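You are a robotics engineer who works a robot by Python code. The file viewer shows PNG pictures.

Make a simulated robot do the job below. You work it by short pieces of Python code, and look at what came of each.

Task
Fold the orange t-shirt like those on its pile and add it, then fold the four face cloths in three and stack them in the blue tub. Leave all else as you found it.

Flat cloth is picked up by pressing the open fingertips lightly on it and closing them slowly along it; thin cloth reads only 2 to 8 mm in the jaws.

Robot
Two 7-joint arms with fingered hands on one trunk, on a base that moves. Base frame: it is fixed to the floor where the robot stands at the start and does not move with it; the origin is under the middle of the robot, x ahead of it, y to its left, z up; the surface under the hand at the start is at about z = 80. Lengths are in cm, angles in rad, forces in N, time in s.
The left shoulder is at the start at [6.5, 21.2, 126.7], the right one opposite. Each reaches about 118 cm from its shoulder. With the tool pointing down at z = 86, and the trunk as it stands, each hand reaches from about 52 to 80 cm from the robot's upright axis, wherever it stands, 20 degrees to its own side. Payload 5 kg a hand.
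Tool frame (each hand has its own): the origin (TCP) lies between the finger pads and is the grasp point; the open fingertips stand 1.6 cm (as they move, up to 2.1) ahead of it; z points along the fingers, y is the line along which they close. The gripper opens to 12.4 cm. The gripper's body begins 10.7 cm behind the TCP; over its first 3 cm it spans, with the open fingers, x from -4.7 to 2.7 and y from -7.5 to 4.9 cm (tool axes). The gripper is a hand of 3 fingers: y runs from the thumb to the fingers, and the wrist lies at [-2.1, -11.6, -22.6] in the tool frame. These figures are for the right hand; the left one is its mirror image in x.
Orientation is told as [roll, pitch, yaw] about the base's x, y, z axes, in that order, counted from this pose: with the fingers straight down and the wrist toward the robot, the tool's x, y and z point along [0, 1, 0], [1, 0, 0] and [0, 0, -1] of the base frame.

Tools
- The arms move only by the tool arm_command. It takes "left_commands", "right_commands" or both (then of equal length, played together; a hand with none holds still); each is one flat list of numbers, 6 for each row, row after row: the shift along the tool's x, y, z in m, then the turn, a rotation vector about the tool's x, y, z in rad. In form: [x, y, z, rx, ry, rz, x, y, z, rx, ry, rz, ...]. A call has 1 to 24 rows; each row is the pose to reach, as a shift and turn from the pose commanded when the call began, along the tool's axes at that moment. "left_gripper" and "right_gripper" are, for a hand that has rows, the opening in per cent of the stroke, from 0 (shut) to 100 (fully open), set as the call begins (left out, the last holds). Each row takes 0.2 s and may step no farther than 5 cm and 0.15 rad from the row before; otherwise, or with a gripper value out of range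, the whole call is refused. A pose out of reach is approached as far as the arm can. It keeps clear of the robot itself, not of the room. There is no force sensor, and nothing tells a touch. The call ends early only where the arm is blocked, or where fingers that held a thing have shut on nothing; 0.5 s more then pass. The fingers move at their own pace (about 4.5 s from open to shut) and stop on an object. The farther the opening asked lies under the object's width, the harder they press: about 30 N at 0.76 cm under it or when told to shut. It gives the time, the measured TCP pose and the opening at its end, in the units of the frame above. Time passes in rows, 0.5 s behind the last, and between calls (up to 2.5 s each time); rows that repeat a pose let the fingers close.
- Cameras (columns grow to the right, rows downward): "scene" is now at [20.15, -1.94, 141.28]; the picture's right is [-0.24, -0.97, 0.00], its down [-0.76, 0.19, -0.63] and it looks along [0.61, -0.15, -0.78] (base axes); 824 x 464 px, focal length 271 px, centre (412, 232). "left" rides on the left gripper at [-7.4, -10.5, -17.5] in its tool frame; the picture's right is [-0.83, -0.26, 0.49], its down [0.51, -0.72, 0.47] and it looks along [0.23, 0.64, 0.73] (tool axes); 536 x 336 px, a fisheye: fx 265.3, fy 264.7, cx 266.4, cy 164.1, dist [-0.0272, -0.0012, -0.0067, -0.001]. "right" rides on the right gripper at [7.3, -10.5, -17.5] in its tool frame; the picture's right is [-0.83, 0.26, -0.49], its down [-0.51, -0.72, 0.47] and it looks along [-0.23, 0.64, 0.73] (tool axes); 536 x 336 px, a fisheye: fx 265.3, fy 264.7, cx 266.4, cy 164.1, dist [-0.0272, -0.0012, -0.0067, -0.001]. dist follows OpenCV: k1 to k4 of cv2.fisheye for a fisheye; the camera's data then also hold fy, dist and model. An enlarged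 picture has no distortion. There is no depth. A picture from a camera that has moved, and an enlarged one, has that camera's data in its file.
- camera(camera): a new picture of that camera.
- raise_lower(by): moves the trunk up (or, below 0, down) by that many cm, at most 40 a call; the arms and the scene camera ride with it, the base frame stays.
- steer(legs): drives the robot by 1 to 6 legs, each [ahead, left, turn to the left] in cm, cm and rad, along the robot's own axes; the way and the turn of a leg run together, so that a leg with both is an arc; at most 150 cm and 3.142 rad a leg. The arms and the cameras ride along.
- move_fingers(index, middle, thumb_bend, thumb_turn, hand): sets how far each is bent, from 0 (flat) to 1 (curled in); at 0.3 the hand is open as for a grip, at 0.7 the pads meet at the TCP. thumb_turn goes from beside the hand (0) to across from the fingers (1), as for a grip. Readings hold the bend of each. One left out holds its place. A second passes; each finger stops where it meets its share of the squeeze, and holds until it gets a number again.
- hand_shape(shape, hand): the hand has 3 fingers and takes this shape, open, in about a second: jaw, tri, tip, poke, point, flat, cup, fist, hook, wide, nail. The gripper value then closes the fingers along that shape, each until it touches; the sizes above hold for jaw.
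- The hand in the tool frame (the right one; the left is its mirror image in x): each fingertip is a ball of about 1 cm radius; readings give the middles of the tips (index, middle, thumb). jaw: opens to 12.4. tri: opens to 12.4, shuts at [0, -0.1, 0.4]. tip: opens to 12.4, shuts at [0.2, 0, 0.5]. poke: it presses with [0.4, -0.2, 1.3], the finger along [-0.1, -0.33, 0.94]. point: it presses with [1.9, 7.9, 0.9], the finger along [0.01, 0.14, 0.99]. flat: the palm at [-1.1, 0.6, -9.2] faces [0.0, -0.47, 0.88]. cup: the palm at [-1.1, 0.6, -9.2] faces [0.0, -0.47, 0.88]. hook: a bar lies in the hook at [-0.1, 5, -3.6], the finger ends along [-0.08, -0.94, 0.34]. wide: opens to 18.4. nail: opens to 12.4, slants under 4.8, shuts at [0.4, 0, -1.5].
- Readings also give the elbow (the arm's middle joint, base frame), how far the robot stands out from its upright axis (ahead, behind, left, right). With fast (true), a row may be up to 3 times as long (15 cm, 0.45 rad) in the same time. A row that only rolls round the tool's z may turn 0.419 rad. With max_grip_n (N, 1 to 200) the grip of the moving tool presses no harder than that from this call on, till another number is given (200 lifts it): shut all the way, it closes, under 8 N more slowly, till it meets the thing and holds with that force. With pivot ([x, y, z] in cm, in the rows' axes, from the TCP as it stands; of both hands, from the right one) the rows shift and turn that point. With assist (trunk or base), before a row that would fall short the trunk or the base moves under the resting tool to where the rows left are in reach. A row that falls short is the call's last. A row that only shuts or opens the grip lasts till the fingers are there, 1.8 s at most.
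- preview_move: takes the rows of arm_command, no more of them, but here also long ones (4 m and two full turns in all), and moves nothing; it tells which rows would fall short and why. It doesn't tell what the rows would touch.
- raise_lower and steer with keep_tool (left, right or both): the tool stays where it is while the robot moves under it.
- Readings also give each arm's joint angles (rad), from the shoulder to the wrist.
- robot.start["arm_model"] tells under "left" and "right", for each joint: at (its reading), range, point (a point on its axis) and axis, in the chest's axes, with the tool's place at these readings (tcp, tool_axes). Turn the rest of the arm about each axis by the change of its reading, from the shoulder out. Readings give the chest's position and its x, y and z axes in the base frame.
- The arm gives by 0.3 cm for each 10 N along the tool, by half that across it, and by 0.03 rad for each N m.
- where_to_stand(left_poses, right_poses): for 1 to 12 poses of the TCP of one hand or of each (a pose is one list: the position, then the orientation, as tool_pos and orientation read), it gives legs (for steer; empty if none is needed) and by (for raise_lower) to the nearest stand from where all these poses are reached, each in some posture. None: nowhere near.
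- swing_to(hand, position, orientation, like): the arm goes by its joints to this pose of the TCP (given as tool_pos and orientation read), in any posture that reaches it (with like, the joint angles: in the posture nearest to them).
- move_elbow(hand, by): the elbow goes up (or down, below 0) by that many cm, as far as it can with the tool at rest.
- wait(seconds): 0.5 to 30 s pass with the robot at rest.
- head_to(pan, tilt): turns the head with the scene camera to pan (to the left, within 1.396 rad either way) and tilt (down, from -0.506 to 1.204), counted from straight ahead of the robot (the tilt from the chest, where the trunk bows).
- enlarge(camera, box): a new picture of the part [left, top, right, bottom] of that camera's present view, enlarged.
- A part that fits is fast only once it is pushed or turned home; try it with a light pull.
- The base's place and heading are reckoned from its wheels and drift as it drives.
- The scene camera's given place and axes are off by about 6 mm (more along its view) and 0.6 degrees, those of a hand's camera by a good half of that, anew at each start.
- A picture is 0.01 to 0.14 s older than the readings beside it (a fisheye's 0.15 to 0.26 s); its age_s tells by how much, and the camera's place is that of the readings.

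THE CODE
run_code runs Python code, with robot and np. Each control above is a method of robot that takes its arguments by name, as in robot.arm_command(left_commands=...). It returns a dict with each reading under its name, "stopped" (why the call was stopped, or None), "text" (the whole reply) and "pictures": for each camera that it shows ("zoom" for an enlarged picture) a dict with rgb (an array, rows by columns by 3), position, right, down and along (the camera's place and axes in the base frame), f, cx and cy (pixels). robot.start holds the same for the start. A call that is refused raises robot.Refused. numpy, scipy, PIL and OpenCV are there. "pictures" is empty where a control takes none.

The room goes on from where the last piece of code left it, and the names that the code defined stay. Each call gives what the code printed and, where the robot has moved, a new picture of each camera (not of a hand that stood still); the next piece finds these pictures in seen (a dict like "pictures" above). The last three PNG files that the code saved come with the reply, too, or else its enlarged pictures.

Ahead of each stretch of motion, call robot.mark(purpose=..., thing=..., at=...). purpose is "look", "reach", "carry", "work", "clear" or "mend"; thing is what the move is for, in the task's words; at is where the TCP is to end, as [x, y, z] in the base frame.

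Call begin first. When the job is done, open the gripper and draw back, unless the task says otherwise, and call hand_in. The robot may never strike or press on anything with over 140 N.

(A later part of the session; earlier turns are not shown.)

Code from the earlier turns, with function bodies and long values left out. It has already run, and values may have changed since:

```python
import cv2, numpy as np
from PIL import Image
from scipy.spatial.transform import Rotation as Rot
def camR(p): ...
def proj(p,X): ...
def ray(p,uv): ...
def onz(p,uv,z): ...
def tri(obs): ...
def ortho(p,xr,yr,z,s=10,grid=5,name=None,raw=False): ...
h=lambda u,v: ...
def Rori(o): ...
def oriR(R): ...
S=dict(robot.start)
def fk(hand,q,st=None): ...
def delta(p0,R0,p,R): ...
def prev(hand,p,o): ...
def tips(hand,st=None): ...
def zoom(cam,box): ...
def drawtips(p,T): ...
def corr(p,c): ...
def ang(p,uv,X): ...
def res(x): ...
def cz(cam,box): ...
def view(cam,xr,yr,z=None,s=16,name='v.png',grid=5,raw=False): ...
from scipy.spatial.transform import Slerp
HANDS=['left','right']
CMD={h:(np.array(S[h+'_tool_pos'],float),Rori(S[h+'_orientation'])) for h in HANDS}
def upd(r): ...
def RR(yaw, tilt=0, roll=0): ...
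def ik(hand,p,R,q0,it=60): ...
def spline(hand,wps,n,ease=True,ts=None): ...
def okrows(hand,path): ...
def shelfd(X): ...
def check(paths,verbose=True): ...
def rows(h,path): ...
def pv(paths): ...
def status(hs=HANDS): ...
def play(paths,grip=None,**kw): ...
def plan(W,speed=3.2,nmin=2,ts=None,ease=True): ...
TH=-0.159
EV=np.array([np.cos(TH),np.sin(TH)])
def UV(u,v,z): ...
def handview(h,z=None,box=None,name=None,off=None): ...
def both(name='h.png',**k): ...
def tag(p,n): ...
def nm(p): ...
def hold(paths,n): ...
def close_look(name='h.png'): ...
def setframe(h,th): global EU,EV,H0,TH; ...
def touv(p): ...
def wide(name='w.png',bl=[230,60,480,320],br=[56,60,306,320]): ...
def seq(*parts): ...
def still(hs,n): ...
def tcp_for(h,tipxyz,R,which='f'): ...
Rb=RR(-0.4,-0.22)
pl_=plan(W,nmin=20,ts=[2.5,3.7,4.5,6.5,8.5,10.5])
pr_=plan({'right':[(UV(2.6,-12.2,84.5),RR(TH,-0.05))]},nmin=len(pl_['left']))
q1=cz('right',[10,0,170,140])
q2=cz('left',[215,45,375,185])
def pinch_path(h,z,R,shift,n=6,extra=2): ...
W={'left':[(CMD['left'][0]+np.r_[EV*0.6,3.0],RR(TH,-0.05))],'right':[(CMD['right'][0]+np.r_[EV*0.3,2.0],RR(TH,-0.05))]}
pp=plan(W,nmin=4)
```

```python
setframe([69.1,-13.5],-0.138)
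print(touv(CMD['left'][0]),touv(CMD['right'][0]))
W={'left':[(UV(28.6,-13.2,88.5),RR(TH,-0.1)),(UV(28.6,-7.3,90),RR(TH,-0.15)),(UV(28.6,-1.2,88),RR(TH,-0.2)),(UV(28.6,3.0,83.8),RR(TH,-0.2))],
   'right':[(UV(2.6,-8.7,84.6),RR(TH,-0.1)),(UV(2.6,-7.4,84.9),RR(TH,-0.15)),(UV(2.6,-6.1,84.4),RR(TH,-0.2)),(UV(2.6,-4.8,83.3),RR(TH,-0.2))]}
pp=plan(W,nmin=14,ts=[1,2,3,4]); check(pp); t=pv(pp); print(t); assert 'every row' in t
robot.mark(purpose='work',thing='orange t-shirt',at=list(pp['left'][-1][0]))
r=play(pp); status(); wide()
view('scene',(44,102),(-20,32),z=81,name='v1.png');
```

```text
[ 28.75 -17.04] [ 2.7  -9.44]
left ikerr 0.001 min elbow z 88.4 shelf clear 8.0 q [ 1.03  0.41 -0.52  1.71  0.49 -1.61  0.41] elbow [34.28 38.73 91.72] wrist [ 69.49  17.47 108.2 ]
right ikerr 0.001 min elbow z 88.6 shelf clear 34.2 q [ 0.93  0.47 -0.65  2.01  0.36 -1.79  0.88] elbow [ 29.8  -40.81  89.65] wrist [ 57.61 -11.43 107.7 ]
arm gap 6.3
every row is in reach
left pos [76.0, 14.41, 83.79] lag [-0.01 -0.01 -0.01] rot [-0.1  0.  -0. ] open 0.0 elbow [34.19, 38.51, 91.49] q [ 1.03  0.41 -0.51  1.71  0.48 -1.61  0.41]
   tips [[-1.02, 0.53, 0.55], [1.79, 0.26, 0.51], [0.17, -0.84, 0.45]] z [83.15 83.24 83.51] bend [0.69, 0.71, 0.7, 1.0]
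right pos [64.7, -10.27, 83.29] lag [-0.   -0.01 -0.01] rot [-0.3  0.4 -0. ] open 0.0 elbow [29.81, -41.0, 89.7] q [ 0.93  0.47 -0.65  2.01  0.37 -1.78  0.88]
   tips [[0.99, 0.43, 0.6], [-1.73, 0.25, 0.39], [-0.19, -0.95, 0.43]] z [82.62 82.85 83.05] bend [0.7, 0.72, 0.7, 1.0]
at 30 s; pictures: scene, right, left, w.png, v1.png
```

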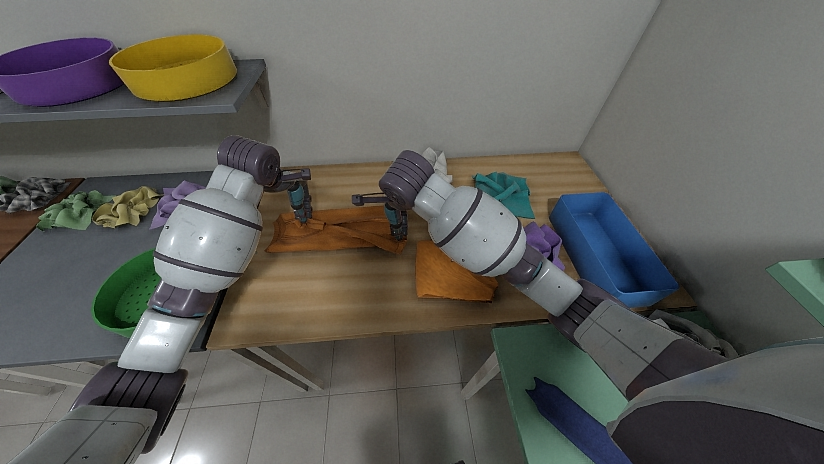

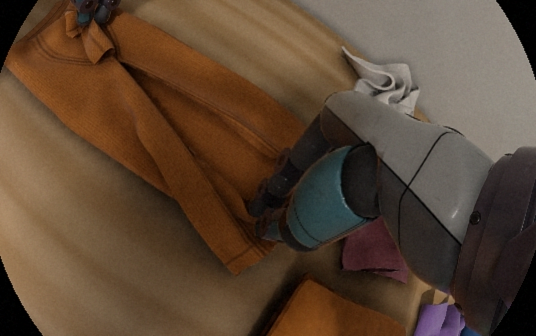

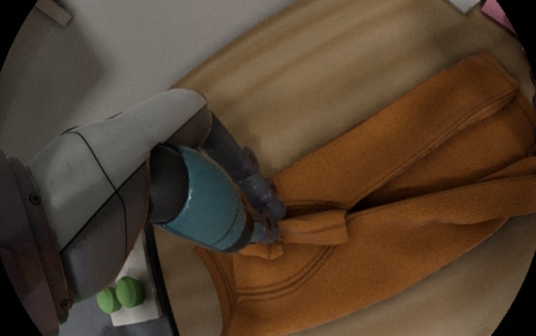

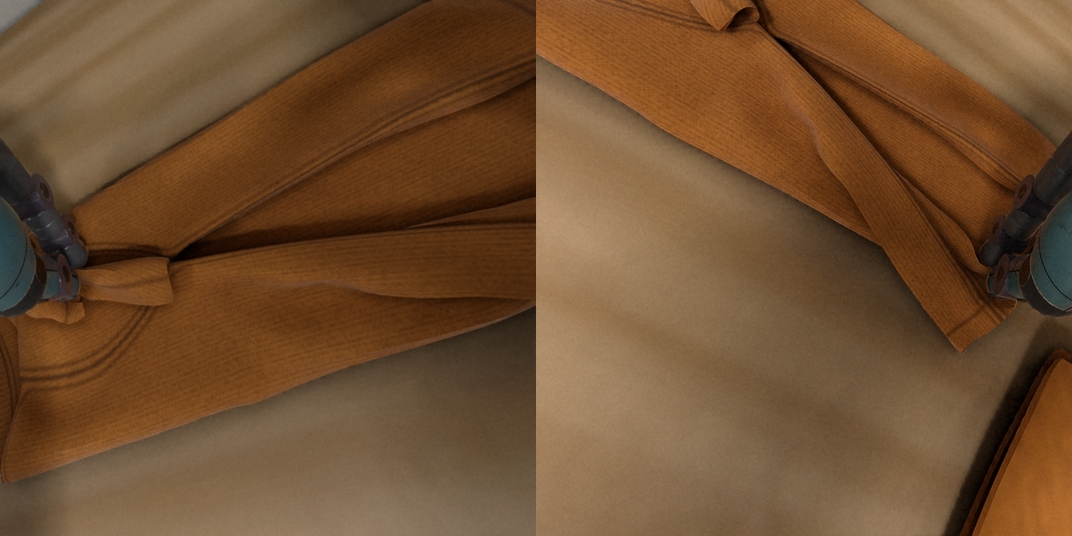

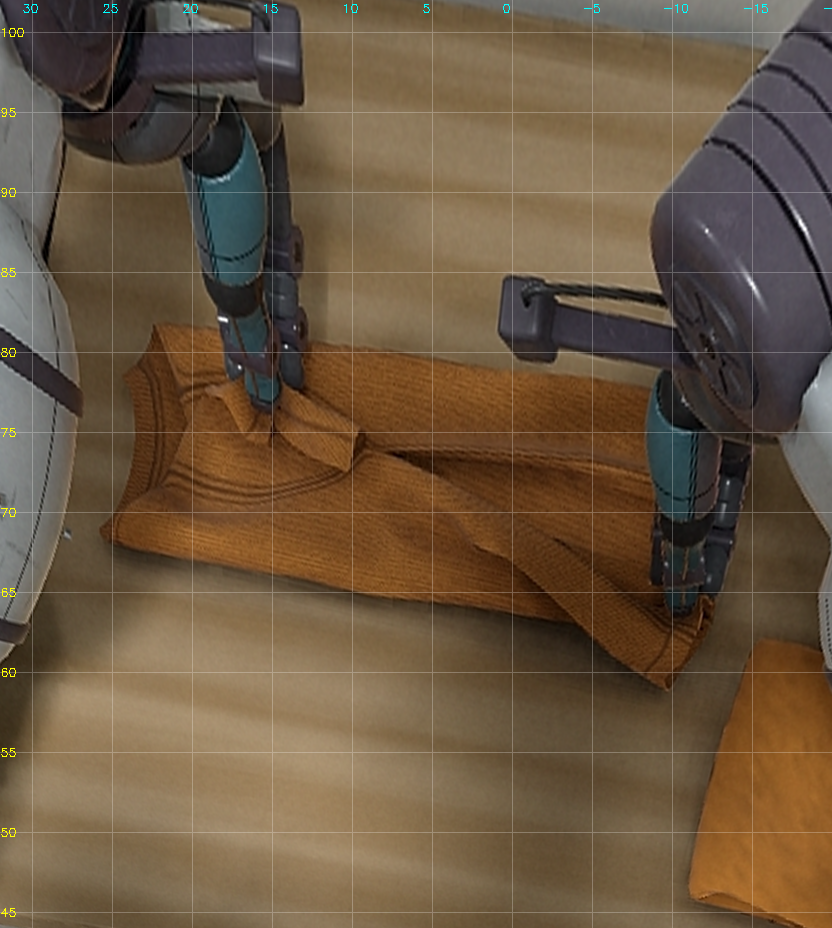

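```python
W={'left':[(UV(28.6,-0.5,87),RR(TH,-0.15)),(UV(28.6,-6,88.5),RR(TH,-0.1))],
   'right':[(UV(2.6,-6,85),RR(TH,-0.1)),(UV(2.4,-10.5,85.5),RR(TH,0.0))]}
pp=seq(still(HANDS,2),plan(W,nmin=7,ts=[1,2])); check(pp)
robot.mark(purpose='mend',thing='orange t-shirt',at=list(pp['right'][-1][0]))
r=play(pp,grip={'right':19}); status(); wide()
q=cz('right',[170,150,330,320]); ortho(q,(50,70),(-18,4),80.5,s=30,grid=2,name='v2.png')
view('scene',(44,102),(-20,32),z=81,name='v1.png');
```

```text
left ikerr 0.001 min elbow z 90.0 shelf clear 7.9 q [ 0.89  0.51 -0.45  2.06  0.48 -1.68  0.5 ] elbow [28.26 43.05 89.97] wrist [ 58.2   19.04 112.1 ]
right ikerr 0.001 min elbow z 88.8 shelf clear 34.2 q [ 0.83  0.54 -0.71  2.25  0.17 -1.77  0.97] elbow [ 25.44 -43.58  88.76] wrist [ 47.27 -10.21 108.07]
arm gap 7.1
left pos [67.05, 15.7, 88.49] lag [-0.04  0.05 -0.01] rot [-0.4  0.2 -0.2] open 0.0 elbow [28.21, 43.29, 90.1] q [ 0.89  0.52 -0.46  2.06  0.47 -1.68  0.51]
   tips [[-1.02, 0.53, 0.55], [1.79, 0.26, 0.51], [0.17, -0.84, 0.45]] z [87.89 87.96 88.12] bend [0.69, 0.71, 0.7, 1.0]
right pos [58.99, -9.69, 85.5] lag [-0.04 -0.01  0.  ] rot [-0.3 -0.2  0.1] open 2.55 elbow [25.31, -43.4, 88.58] q [ 0.83  0.53 -0.71  2.25  0.16 -1.77  0.97]
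   tips [[0.84, 2.08, 0.53], [-1.49, 2.1, 0.48], [0.01, -2.37, 0.34]] z [84.97 85.03 85.15] bend [0.63, 0.63, 0.61, 1.0]
at 34 s; pictures: scene, right, left, w.png, v2.png, v1.png
```

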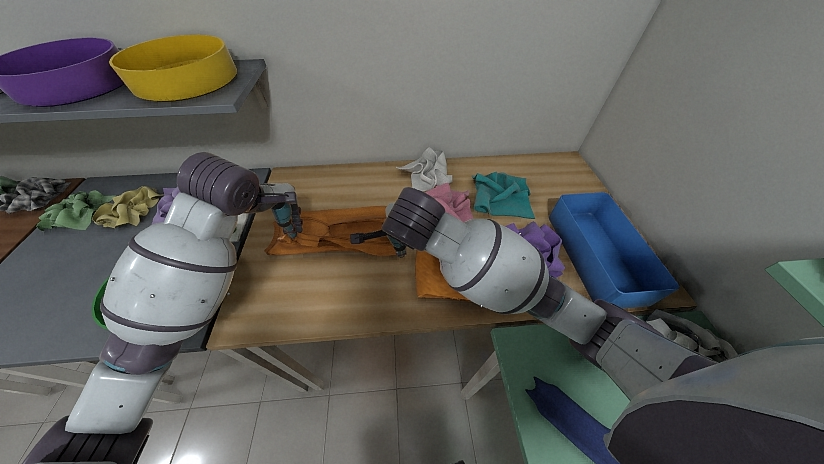

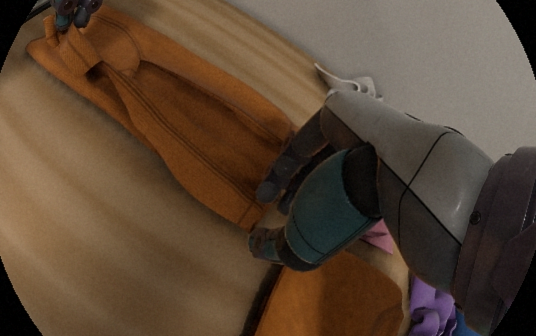

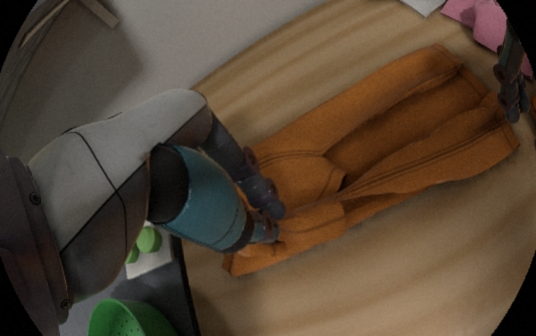

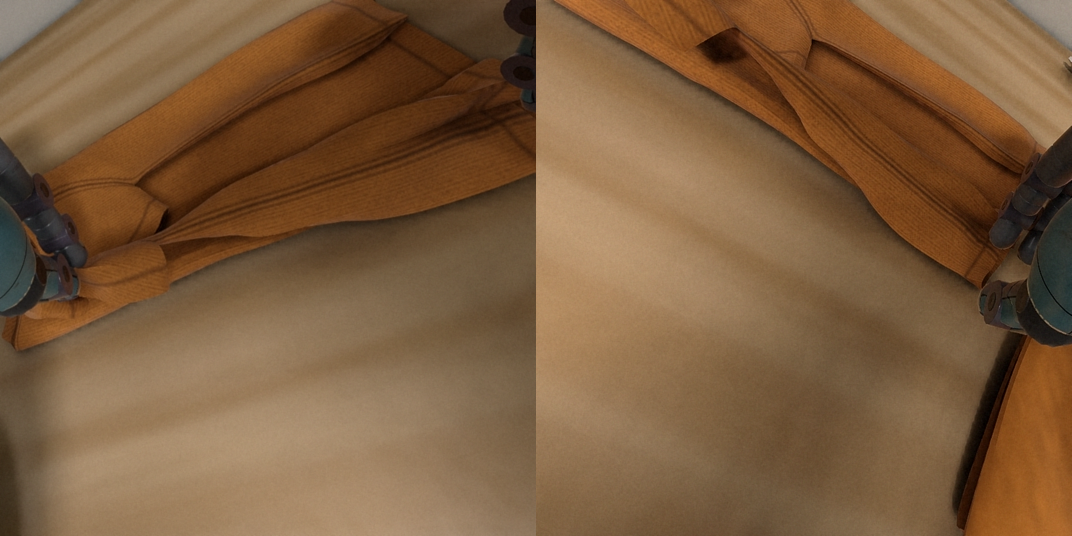

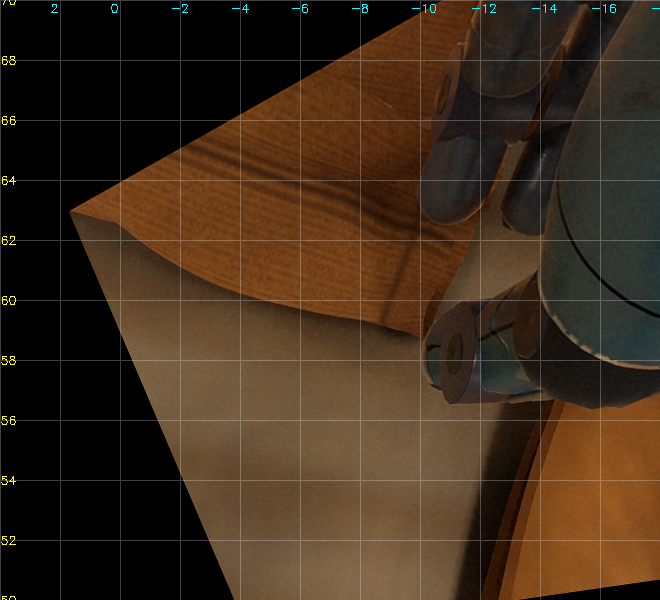

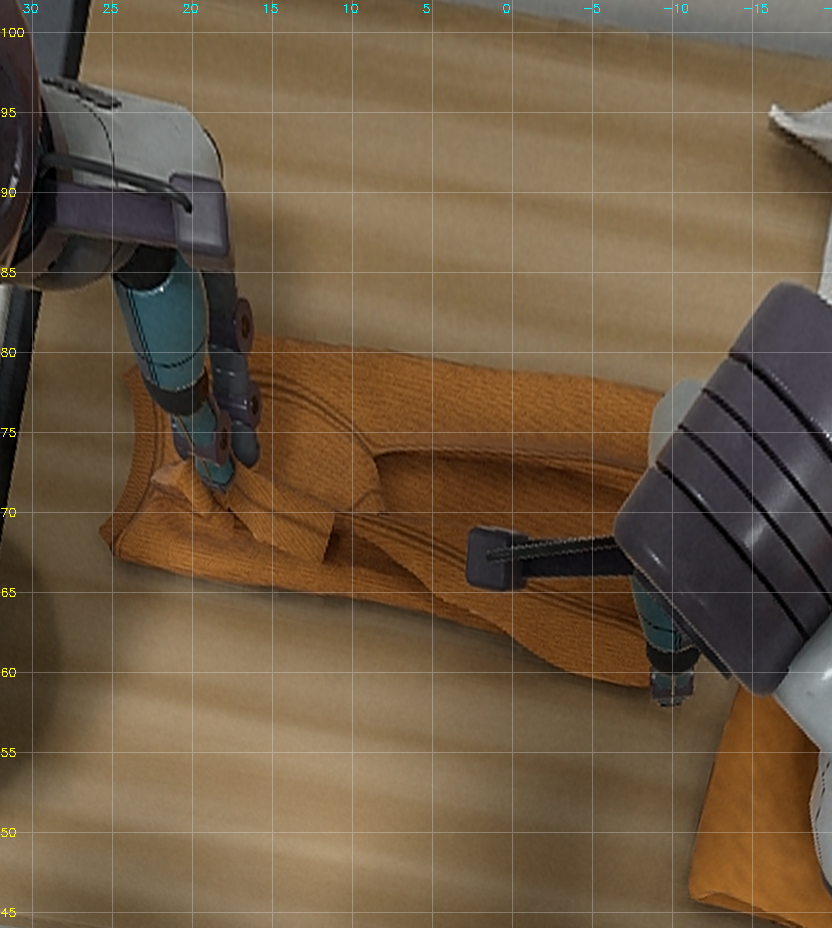

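```python
qw=cz('left',[300,100,536,336]); qs=cz('scene',[440,300,560,420])
Image.fromarray(qw['rgb']).resize((1072,1072)).save('h.png'); Image.fromarray(qs['rgb']).save('h2.png')
Rt=RR(TH,0.3)
print(check({'right':[(tcp_for('right',UV(3.5,-13,82.4),Rt,'t'),Rt)]}))
```

```text
right ikerr 0.000 min elbow z 87.6 shelf clear 43.7 q [ 0.72  0.58 -0.85  2.29 -0.23 -1.56  1.08] elbow [ 20.59 -44.98  87.56] wrist [ 41.    -8.23 101.55]
None
at 34 s; pictures: h.png, h2.png
```

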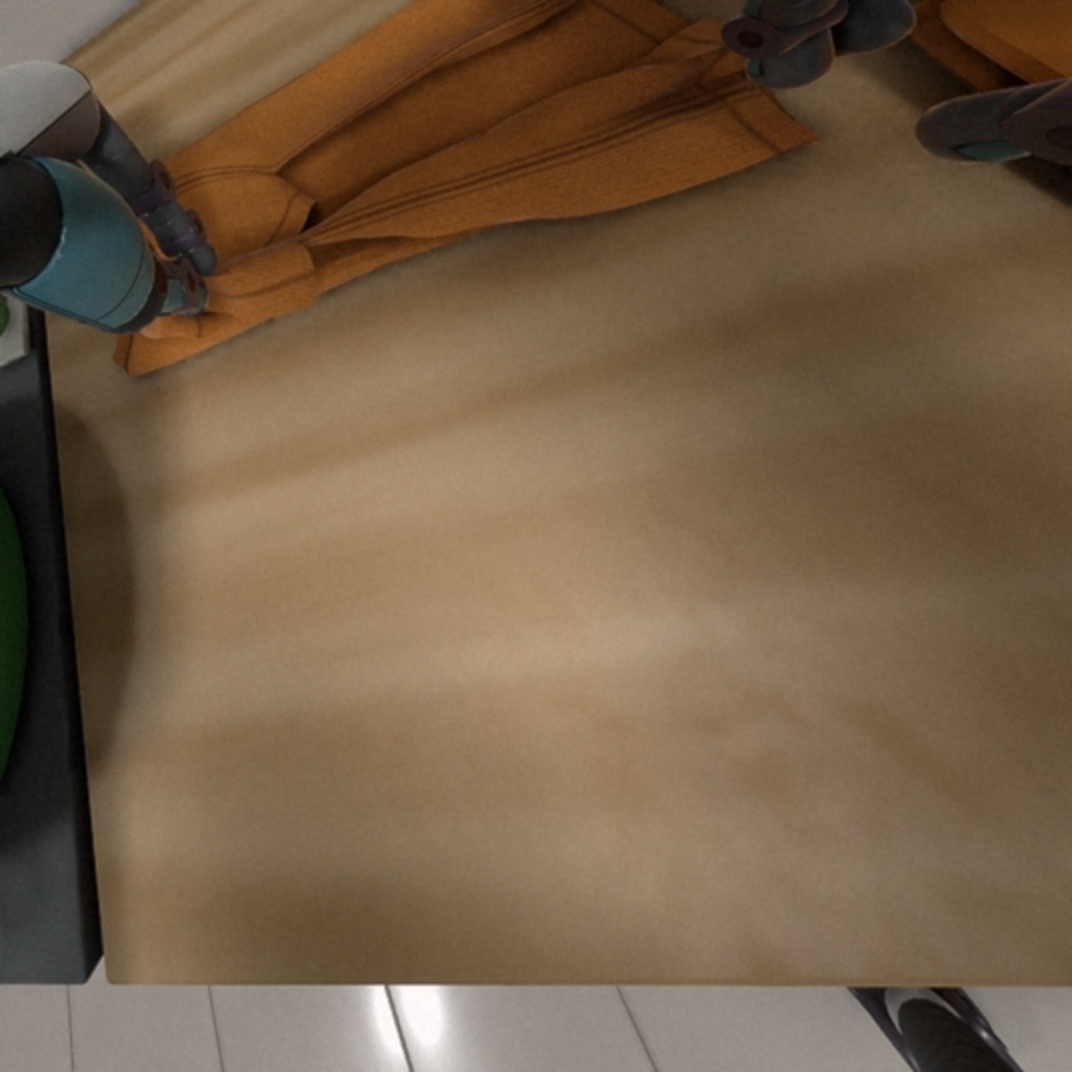

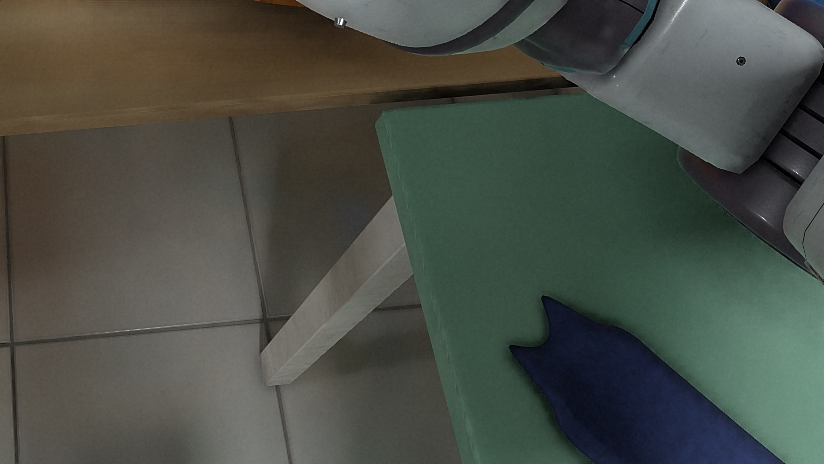

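```python
robot.mark(purpose='mend',thing='orange t-shirt',at=list(UV(3.5,-2,82.4)))
r=robot.move_elbow(hand='right',by=6); upd(r); print(r['stopped'],S['right_elbow'],S['right_joint angles'])
Rt=RR(TH,0.3)
W={'right':[(tcp_for('right',UV(3.5,-13.3,82.45),Rt,'t'),Rt),(tcp_for('right',UV(3.5,-9.5,82.45),Rt,'t'),Rt),(tcp_for('right',UV(3.5,-4.8,82.6),Rt,'t'),Rt),(tcp_for('right',UV(3.5,-3.0,84.5),Rt,'t'),Rt)],
   'left':[(UV(28.6,-8,90),RR(TH,-0.1)),(UV(28.6,-4.5,89),RR(TH,-0.1)),(UV(28.6,-1,86),RR(TH,-0.1)),(UV(28.6,0.3,83.8),RR(TH,-0.1))]}
pp=plan(W,nmin=15,ts=[1.2,2.2,3.4,4.2]); check(pp); t=pv(pp); print(t); assert 'every row' in t
r=play(pp); status(); wide()
view('scene',(54,90),(-20,32),z=81,name='v1.png');
```

```text
None [29.29, -48.31, 94.47] [0.99, 0.661, -0.913, 2.253, 0.269, -1.726, 1.169]
right ikerr 0.001 min elbow z 92.8 shelf clear 37.0 q [ 1.03  0.65 -0.99  2.12 -0.02 -1.49  1.2 ] elbow [ 30.45 -47.93  94.97] wrist [ 50.9   -9.6  103.65]
left ikerr 0.001 min elbow z 90.1 shelf clear 12.8 q [ 0.94  0.46 -0.5   1.85  0.44 -1.55  0.45] elbow [30.47 40.77 90.13] wrist [ 64.44  18.18 107.39]
arm gap 7.2
every row is in reach
left pos [73.36, 14.75, 83.75] lag [ 0.03 -0.04 -0.05] rot [-0.2 -0.  -0.2] open 0.0 elbow [30.38, 40.6, 89.99] q [ 0.94  0.45 -0.5   1.85  0.43 -1.55  0.45]
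   tips [[-1.02, 0.53, 0.55], [1.79, 0.26, 0.51], [0.17, -0.84, 0.45]] z [83.15 83.22 83.38] bend [0.69, 0.71, 0.7, 1.0]
right pos [68.69, -9.94, 85.53] lag [-0.06 -0.01  0.  ] rot [0.2 0.3 0.2] open 2.55 elbow [30.19, -47.79, 94.69] q [ 1.02  0.65 -0.98  2.12 -0.02 -1.49  1.19]
   tips [[0.84, 2.08, 0.53], [-1.49, 2.1, 0.48], [0.01, -2.37, 0.34]] z [85.64 85.68 84.51] bend [0.63, 0.63, 0.61, 1.0]
at 38 s; pictures: scene, right, left, w.png, v1.png
```

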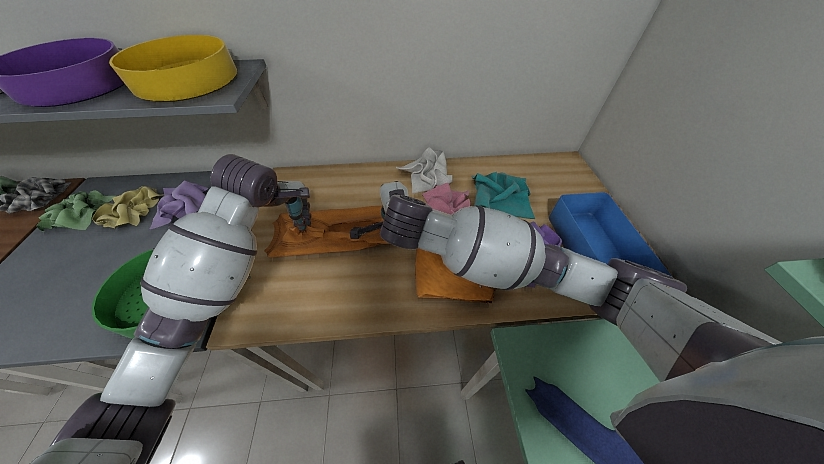

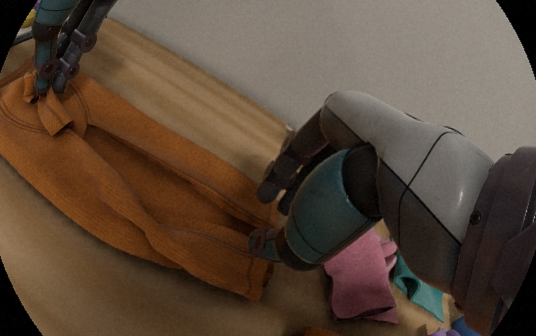

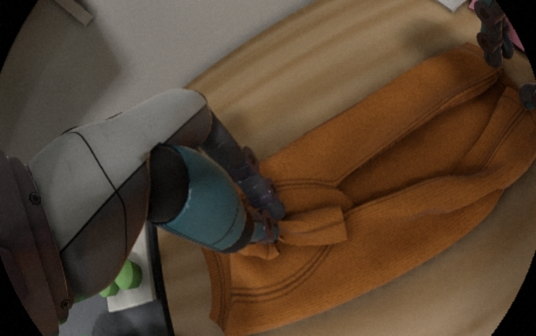

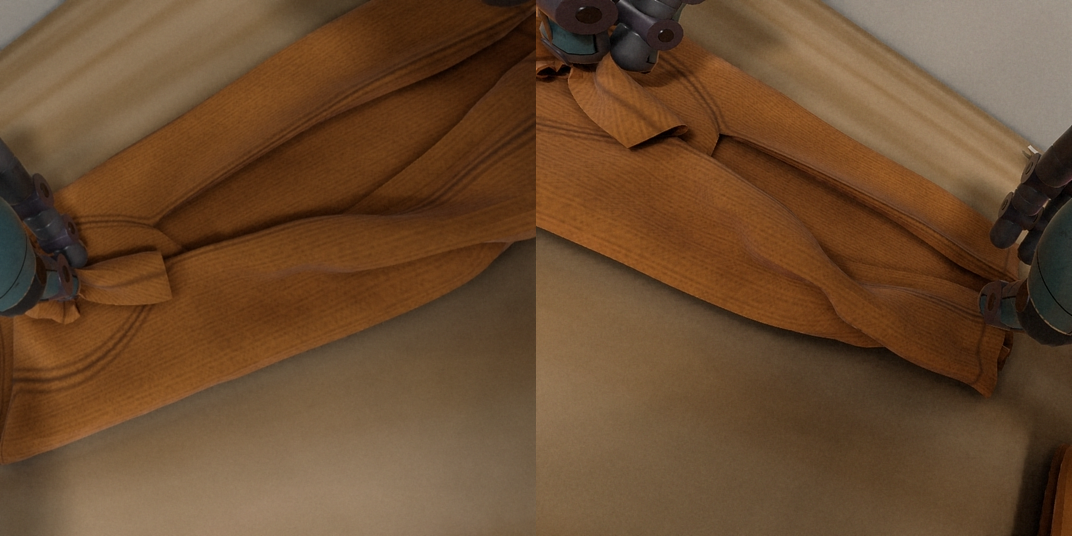

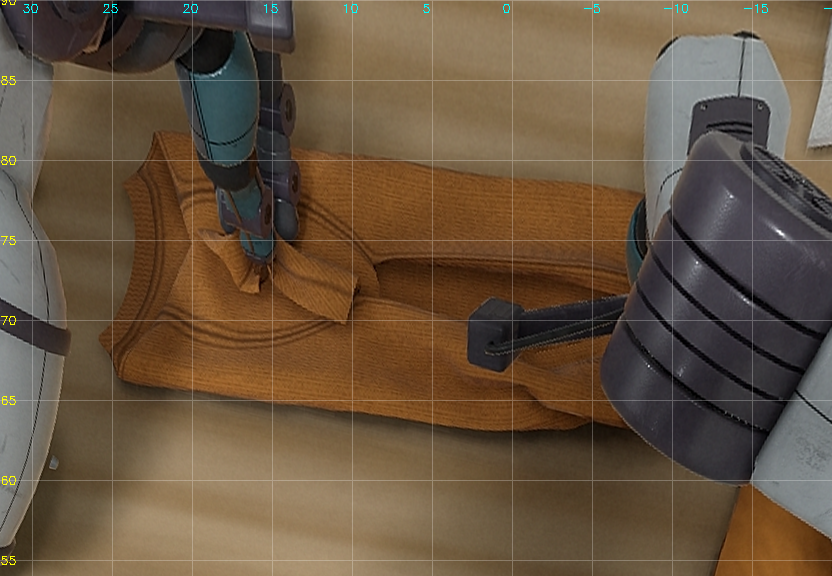

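```python
q1=cz('right',[100,130,300,320])
Image.fromarray(q1['rgb']).resize((1072,1072),Image.BICUBIC).save('h.png')
ortho(q1,(56,82),(-18,12),81.0,s=30,grid=2,name='v2.png')
q2=cz('left',[380,40,536,260]); Image.fromarray(q2['rgb']).save('h2.png')
```

```text
at 38 s; pictures: h.png, v2.png, h2.png
```

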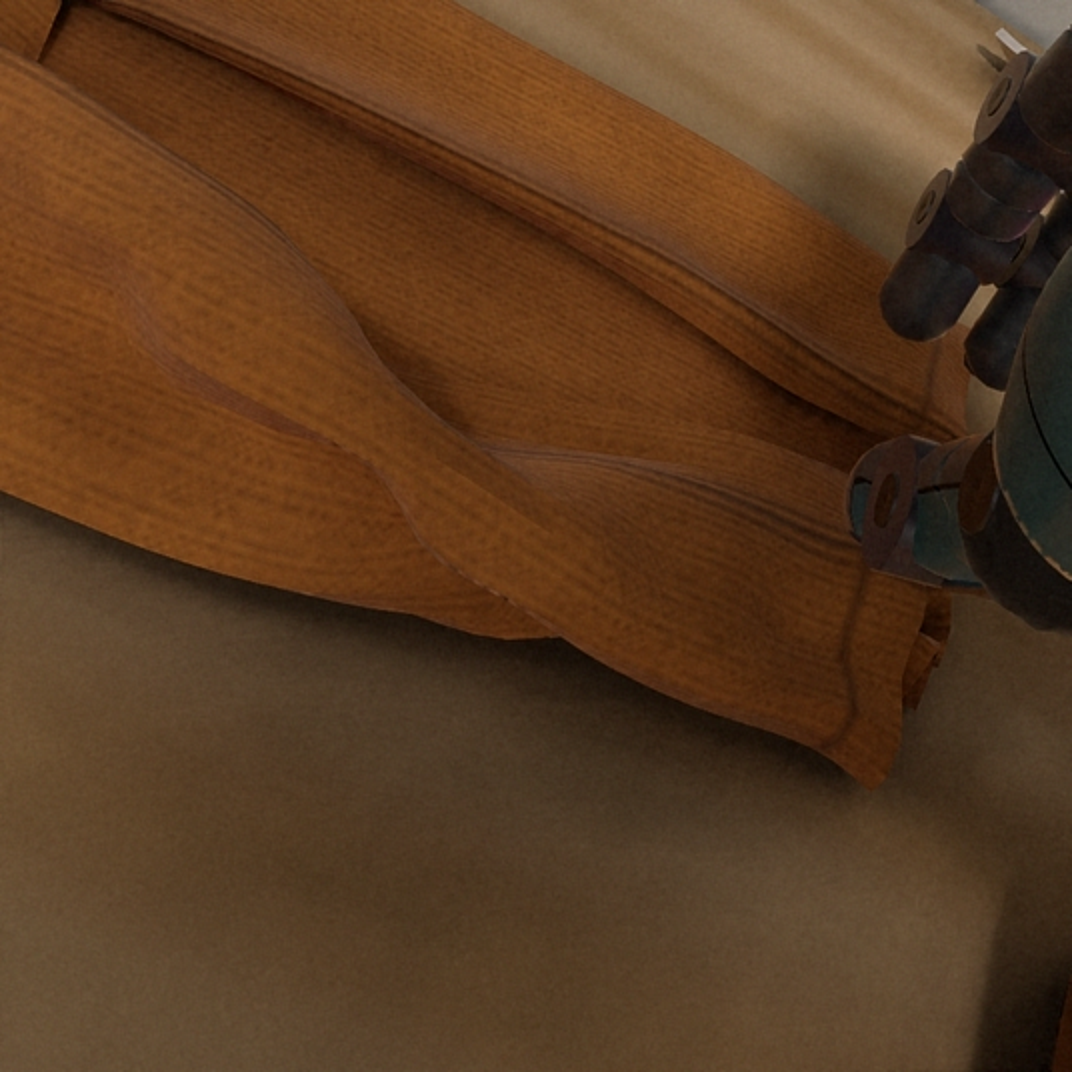

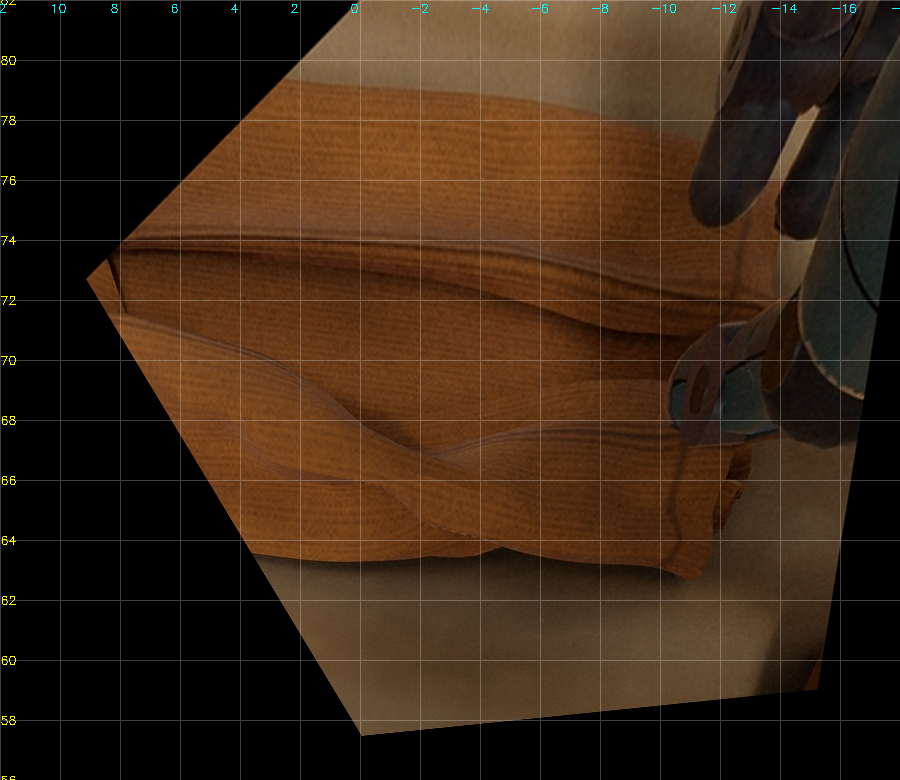

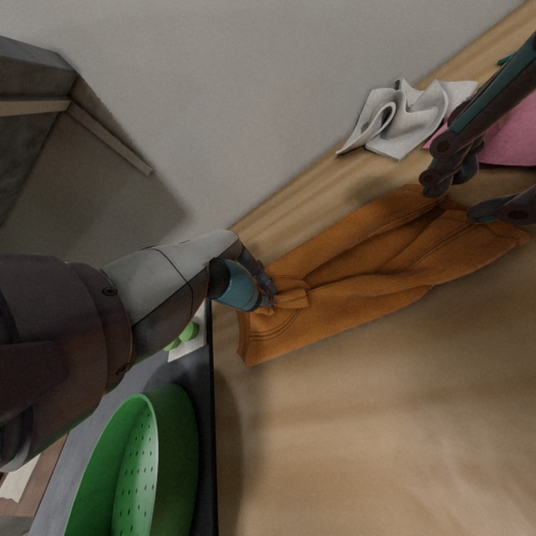

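```python
Rg=RR(TH,-0.1)
W={'right':[(UV(3.3,-2.0,84.6),Rg),(UV(3.3,-2.0,82.35),Rg)]}
pp=plan(W,nmin=6); check(pp)
robot.mark(purpose='mend',thing='orange t-shirt',at=list(UV(3.3,-2.0,82.35)))
r=play(pp); status(['right'])
a,_=handview('right',z=81); 
pp={'right':pinch_path('right',82.35,Rg,-EV*0.3,n=5,extra=1)}
r=play(pp,grip={'right':0}); status(['right'])
b,_=handview('right',z=81); Image.fromarray(np.hstack([a,b])).save('h.png')
W={'right':[(UV(3.1,-5.5,85.5),Rg),(UV(2.9,-7.8,86.5),Rg)],'left':[(UV(28.7,-2.5,87.5),RR(TH,-0.1)),(UV(28.8,-7,89.8),RR(TH,-0.1))]}
pp=plan(W,nmin=7,ts=[1,2]); r=play(pp); status(); wide()
view('scene',(54,90),(-20,32),z=81,name='v1.png');
```

```text
right ikerr 0.000 min elbow z 94.9 shelf clear 33.4 q [ 1.08  0.6  -0.89  1.98  0.41 -1.62  1.07] elbow [ 33.1  -45.8   95.34] wrist [ 58.1  -10.79 105.95]
right pos [67.59, -9.95, 82.39] lag [0.02 0.01 0.04] rot [-0.2 -0.4  0.2] open 2.52 elbow [33.3, -45.91, 95.6] q [ 1.09  0.6  -0.9   1.98  0.41 -1.62  1.07]
   tips [[0.84, 2.08, 0.53], [-1.48, 2.05, 0.34], [0.01, -2.37, 0.34]] z [81.66 81.86 82.28] bend [0.63, 0.63, 0.61, 1.0]
right pos [67.31, -9.86, 82.32] lag [ 0.03  0.05 -0.03] rot [-0.2 -0.2  0.2] open 0.0 elbow [33.09, -45.89, 95.5] q [ 1.08  0.6  -0.9   1.99  0.41 -1.62  1.08]
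   tips [[0.85, 0.59, 0.5], [-1.59, 0.1, 0.42], [-0.04, -1.05, 0.36]] z [81.76 81.9  82.06] bend [0.68, 0.72, 0.7, 1.0]
left pos [66.1, 16.03, 89.81] lag [-0.03  0.04  0.01] rot [-0.4  0.2 -0.2] open 0.0 elbow [28.1, 43.61, 90.2] q [ 0.89  0.52 -0.44  2.09  0.49 -1.71  0.51]
   tips [[-1.02, 0.53, 0.55], [1.79, 0.26, 0.51], [0.17, -0.84, 0.45]] z [89.21 89.28 89.44] bend [0.69, 0.71, 0.7, 1.0]
right pos [61.77, -9.56, 86.45] lag [-0.   -0.01 -0.05] rot [0.3 0.  0.2] open 0.0 elbow [32.31, -47.3, 95.81] q [ 1.07  0.63 -0.89  2.16  0.43 -1.75  1.14]
   tips [[0.85, 0.59, 0.5], [-1.59, 0.1, 0.42], [-0.04, -1.05, 0.36]] z [85.89 86.02 86.2 ] bend [0.69, 0.72, 0.7, 1.0]
at 45 s; pictures: scene, right, left, h.png, w.png, v1.png
```

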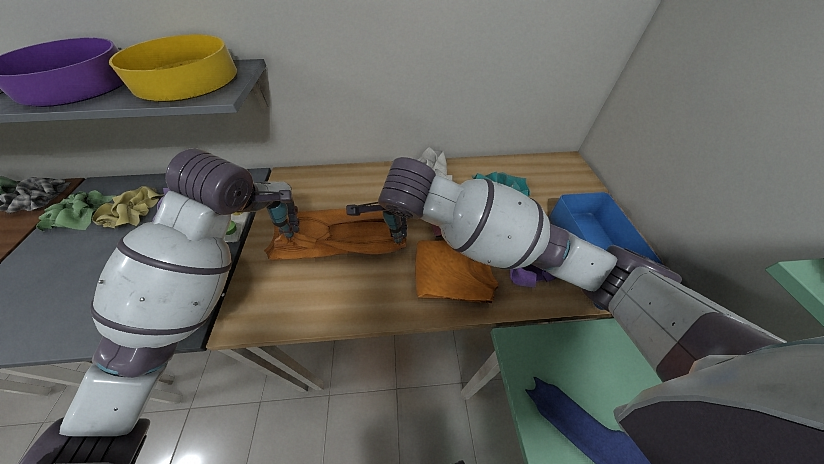

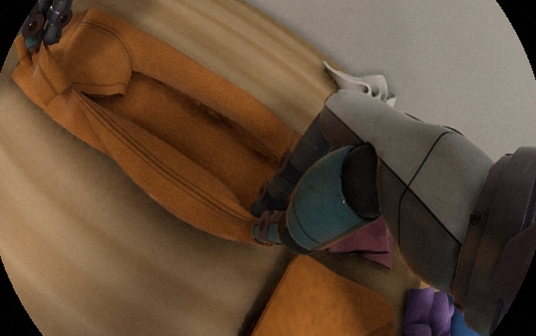

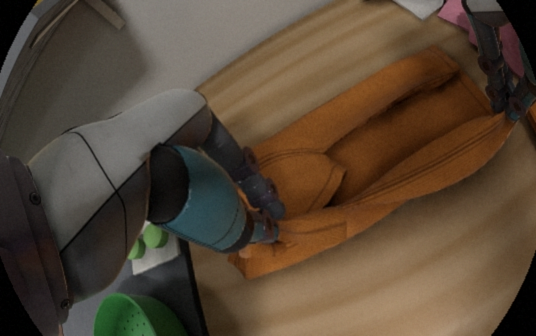

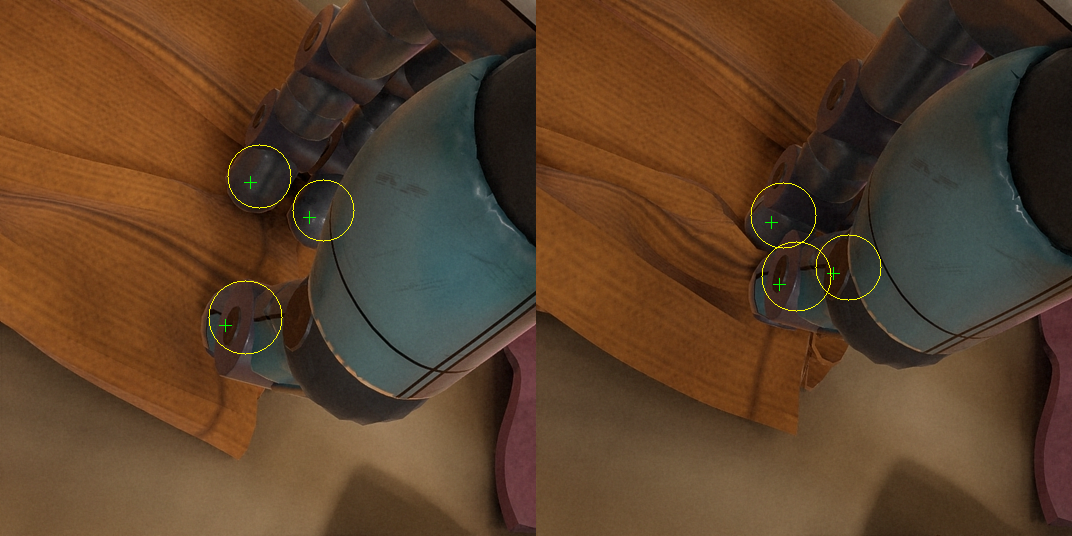

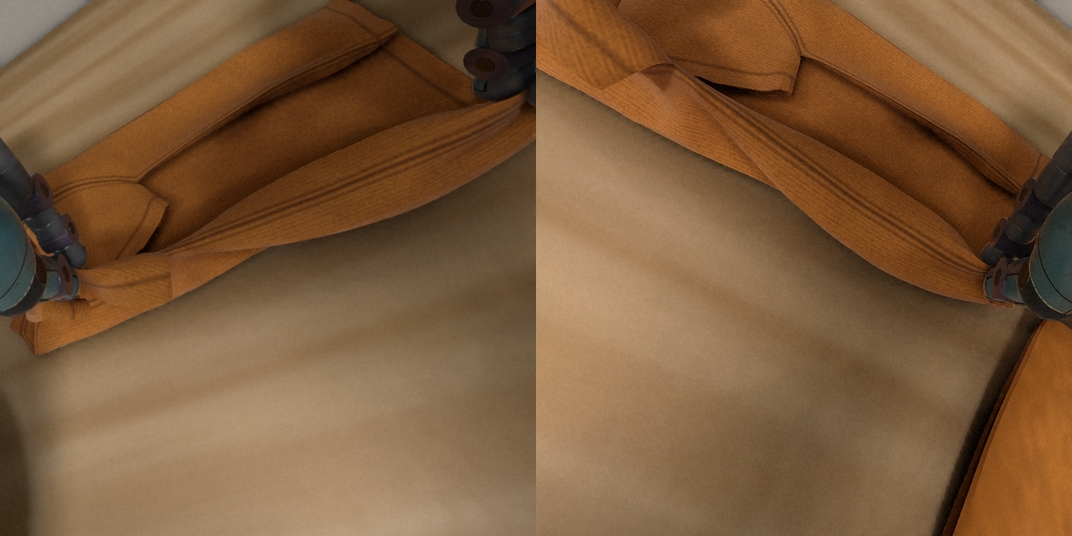

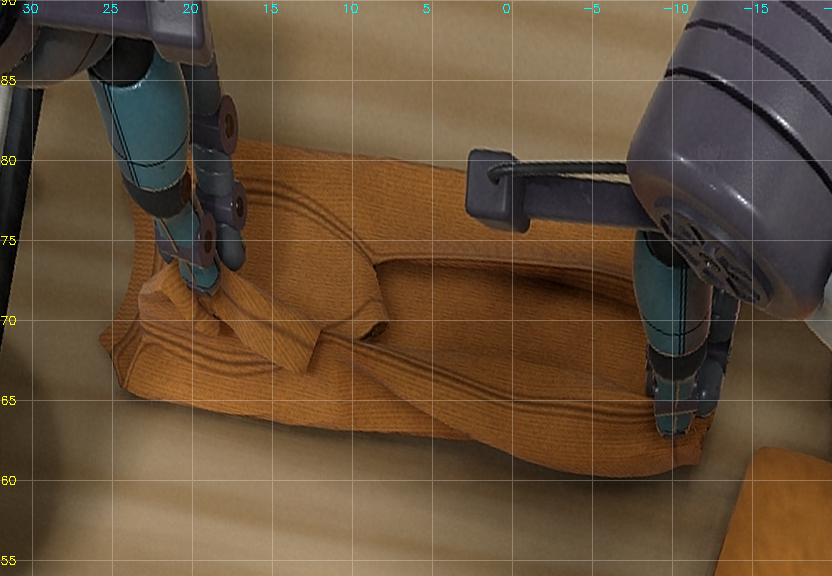

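```python
W={'right':[(UV(2.5,-7.0,88.3),Rg),(UV(2.5,-5.2,86.4),Rg),(UV(2.6,-3.3,84.6),Rg),(UV(2.8,-2.2,83.0),Rg)],
   'left':[(UV(29,-7,91.3),Rg),(UV(29,-4.3,89),Rg),(UV(28.8,-1.3,86.2),Rg),(UV(28.6,0.4,83.6),Rg)]}
pp=plan(W,nmin=12,ts=[1,2,3,4]); check(pp)
robot.mark(purpose='work',thing='orange t-shirt',at=list(pp['left'][-1][0]))
r=play(pp); status(); wide()
view('scene',(54,90),(-20,32),z=81,name='v1.png');
```

```text
right ikerr 0.001 min elbow z 95.8 shelf clear 34.0 q [ 1.09  0.61 -0.89  1.99  0.42 -1.62  1.07] elbow [ 33.09 -46.39  95.79] wrist [ 57.84 -11.26 106.6 ]
left ikerr 0.001 min elbow z 89.9 shelf clear 12.9 q [ 0.94  0.45 -0.5   1.85  0.44 -1.55  0.44] elbow [30.42 40.53 89.91] wrist [ 64.54  18.16 107.19]
arm gap 5.3
left pos [73.44, 14.74, 83.58] lag [ 0.01 -0.03 -0.02] rot [-0.2 -0.  -0.4] open 0.0 elbow [30.4, 40.71, 90.1] q [ 0.94  0.46 -0.5   1.85  0.44 -1.54  0.45]
   tips [[-1.02, 0.53, 0.55], [1.79, 0.26, 0.51], [0.17, -0.84, 0.45]] z [82.98 83.05 83.21] bend [0.69, 0.71, 0.7, 1.0]
right pos [67.27, -10.39, 83.0] lag [-0.04  0.03  0.  ] rot [0.5 0.  0.2] open 0.0 elbow [33.11, -46.4, 95.79] q [ 1.09  0.61 -0.89  1.99  0.43 -1.62  1.07]
   tips [[0.85, 0.59, 0.5], [-1.59, 0.1, 0.42], [-0.04, -1.05, 0.36]] z [82.44 82.57 82.75] bend [0.69, 0.72, 0.7, 1.0]
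at 48 s; pictures: scene, right, left, w.png, v1.png
```

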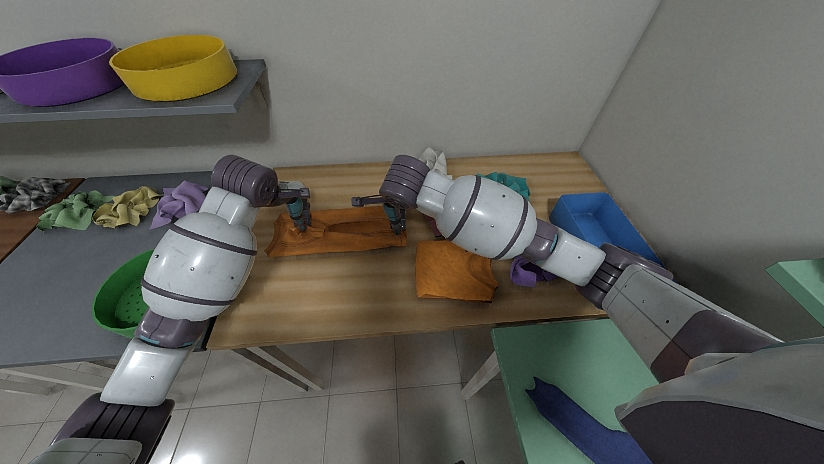

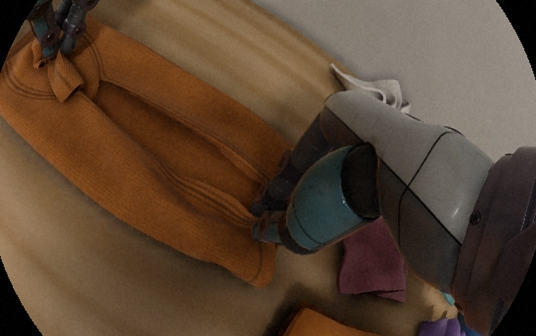

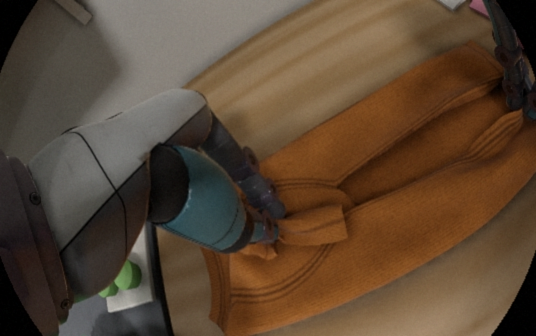

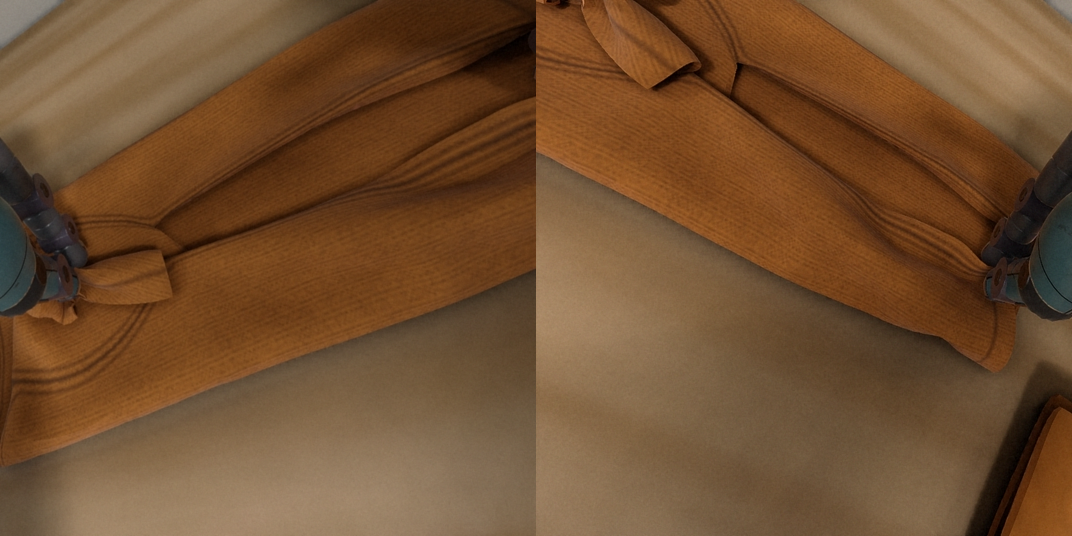

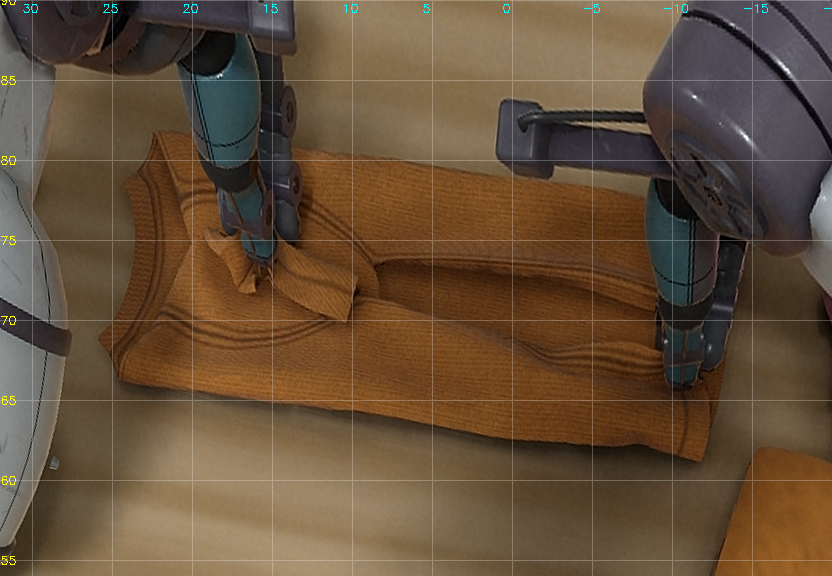

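```python
Rt=RR(TH,0.25); tt=np.array([0,-3.0,0.4])
f=lambda u,v,z:(UV(u,v,z)-Rt@tt,Rt)
W={'left':[f(28.8,-3.2,82.5),f(28.8,1,82.35),f(28.8,5.8,82.35),(UV(27,8.5,87),RR(-0.3,0.15))],
   'right':[(UV(2.8,-1.8,83.5),Rg),(UV(2.6,-0.5,87),RR(0.1,-0.05)),(UV(2.0,3,88),RR(0.6,0)),(UV(1.5,5.5,87),RR(1.0,0))]}
pp=seq(still(HANDS,3),plan(W,nmin=13,ts=[1,2,3,4])); check(pp); t=pv(pp); print(t); assert 'every row' in t
robot.mark(purpose='clear',thing='orange t-shirt',at=list(pp['left'][-1][0]))
r=play(pp,grip={'left':32,'right':21}); status(); wide()
view('scene',(54,90),(-20,32),z=81,name='v1.png');
for yl in [-1.3,-1.5,-1.7]:
    for p in [UV(1.7,-5.7,82),UV(20,-5.7,97),UV(36,-5.7,84)]:
        print(yl,p,pv({'left':[(p,RR(yl))]}))
for p in [UV(1.7,5.7,82),UV(20,5.7,97),UV(36,5.7,84)]:
    print(p,pv({'right':[(p,RR(1.43))]}))
```

```text
left ikerr 0.001 min elbow z 87.3 shelf clear 8.8 q [ 1.    0.46 -0.53  1.76  0.47 -1.24  0.31] elbow [32.78 40.66 91.69] wrist [ 67.7   18.49 107.57]
right ikerr 0.001 min elbow z 95.8 shelf clear 33.8 q [ 1.28  0.73 -0.91  1.7   1.24 -1.12 -0.28] elbow [ 35.99 -51.1  103.66] wrist [ 70.28 -23.67 109.55]
arm gap 5.1
every row is in reach
left pos [81.23, 12.05, 86.94] lag [-0.   -0.02 -0.06] rot [ 0.3  0.3 -0.3] open 4.12 elbow [32.91, 40.6, 91.61] q [ 1.01  0.46 -0.53  1.76  0.47 -1.25  0.31]
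   tips [[-0.95, 2.91, 0.55], [1.53, 2.9, 0.45], [-0.01, -3.14, 0.33]] z [86.82 86.92 86.15] bend [0.57, 0.58, 0.57, 1.0]
right pos [74.78, -12.78, 87.01] lag [ 0.03 -0.01  0.01] rot [-0.3 -0.1  0.3] open 2.73 elbow [35.89, -51.0, 103.2] q [ 1.27  0.73 -0.9   1.71  1.23 -1.13 -0.28]
   tips [[0.76, 2.28, 0.52], [-1.53, 2.31, 0.45], [0.03, -2.41, 0.23]] z [86.5  86.57 86.77] bend [0.62, 0.61, 0.61, 1.0]
-1.3 [ 63.69 -11.03  82.  ] every row is in reach
-1.3 [66.21  7.09 97.  ] every row is in reach
-1.3 [68.41 22.94 84.  ] every row is in reach
-1.5 [ 63.69 -11.03  82.  ] every row is in reach
-1.5 [66.21  7.09 97.  ] every row is in reach
-1.5 [68.41 22.94 84.  ] every row is in reach
-1.7 [ 63.69 -11.03  82.  ] every row is in reach
-1.7 [66.21  7.09 97.  ] every row is in reach
-1.7 [68.41 22.94 84.  ] every row is in reach
[ 74.98 -12.6   82.  ] every row is in reach
[77.5   5.53 97.  ] every row is in reach
[79.7  21.37 84.  ] right hand would fall short: row 1 (row 1: the arm would meet the other arm; short by 2.0 cm and 0.017 rad; the last pose is in reach with the trunk moved by -5.0 cm; with assist the robot looks for a place from which the rows are in reach)
at 54 s; pictures: scene, right, left, w.png, v1.png
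```

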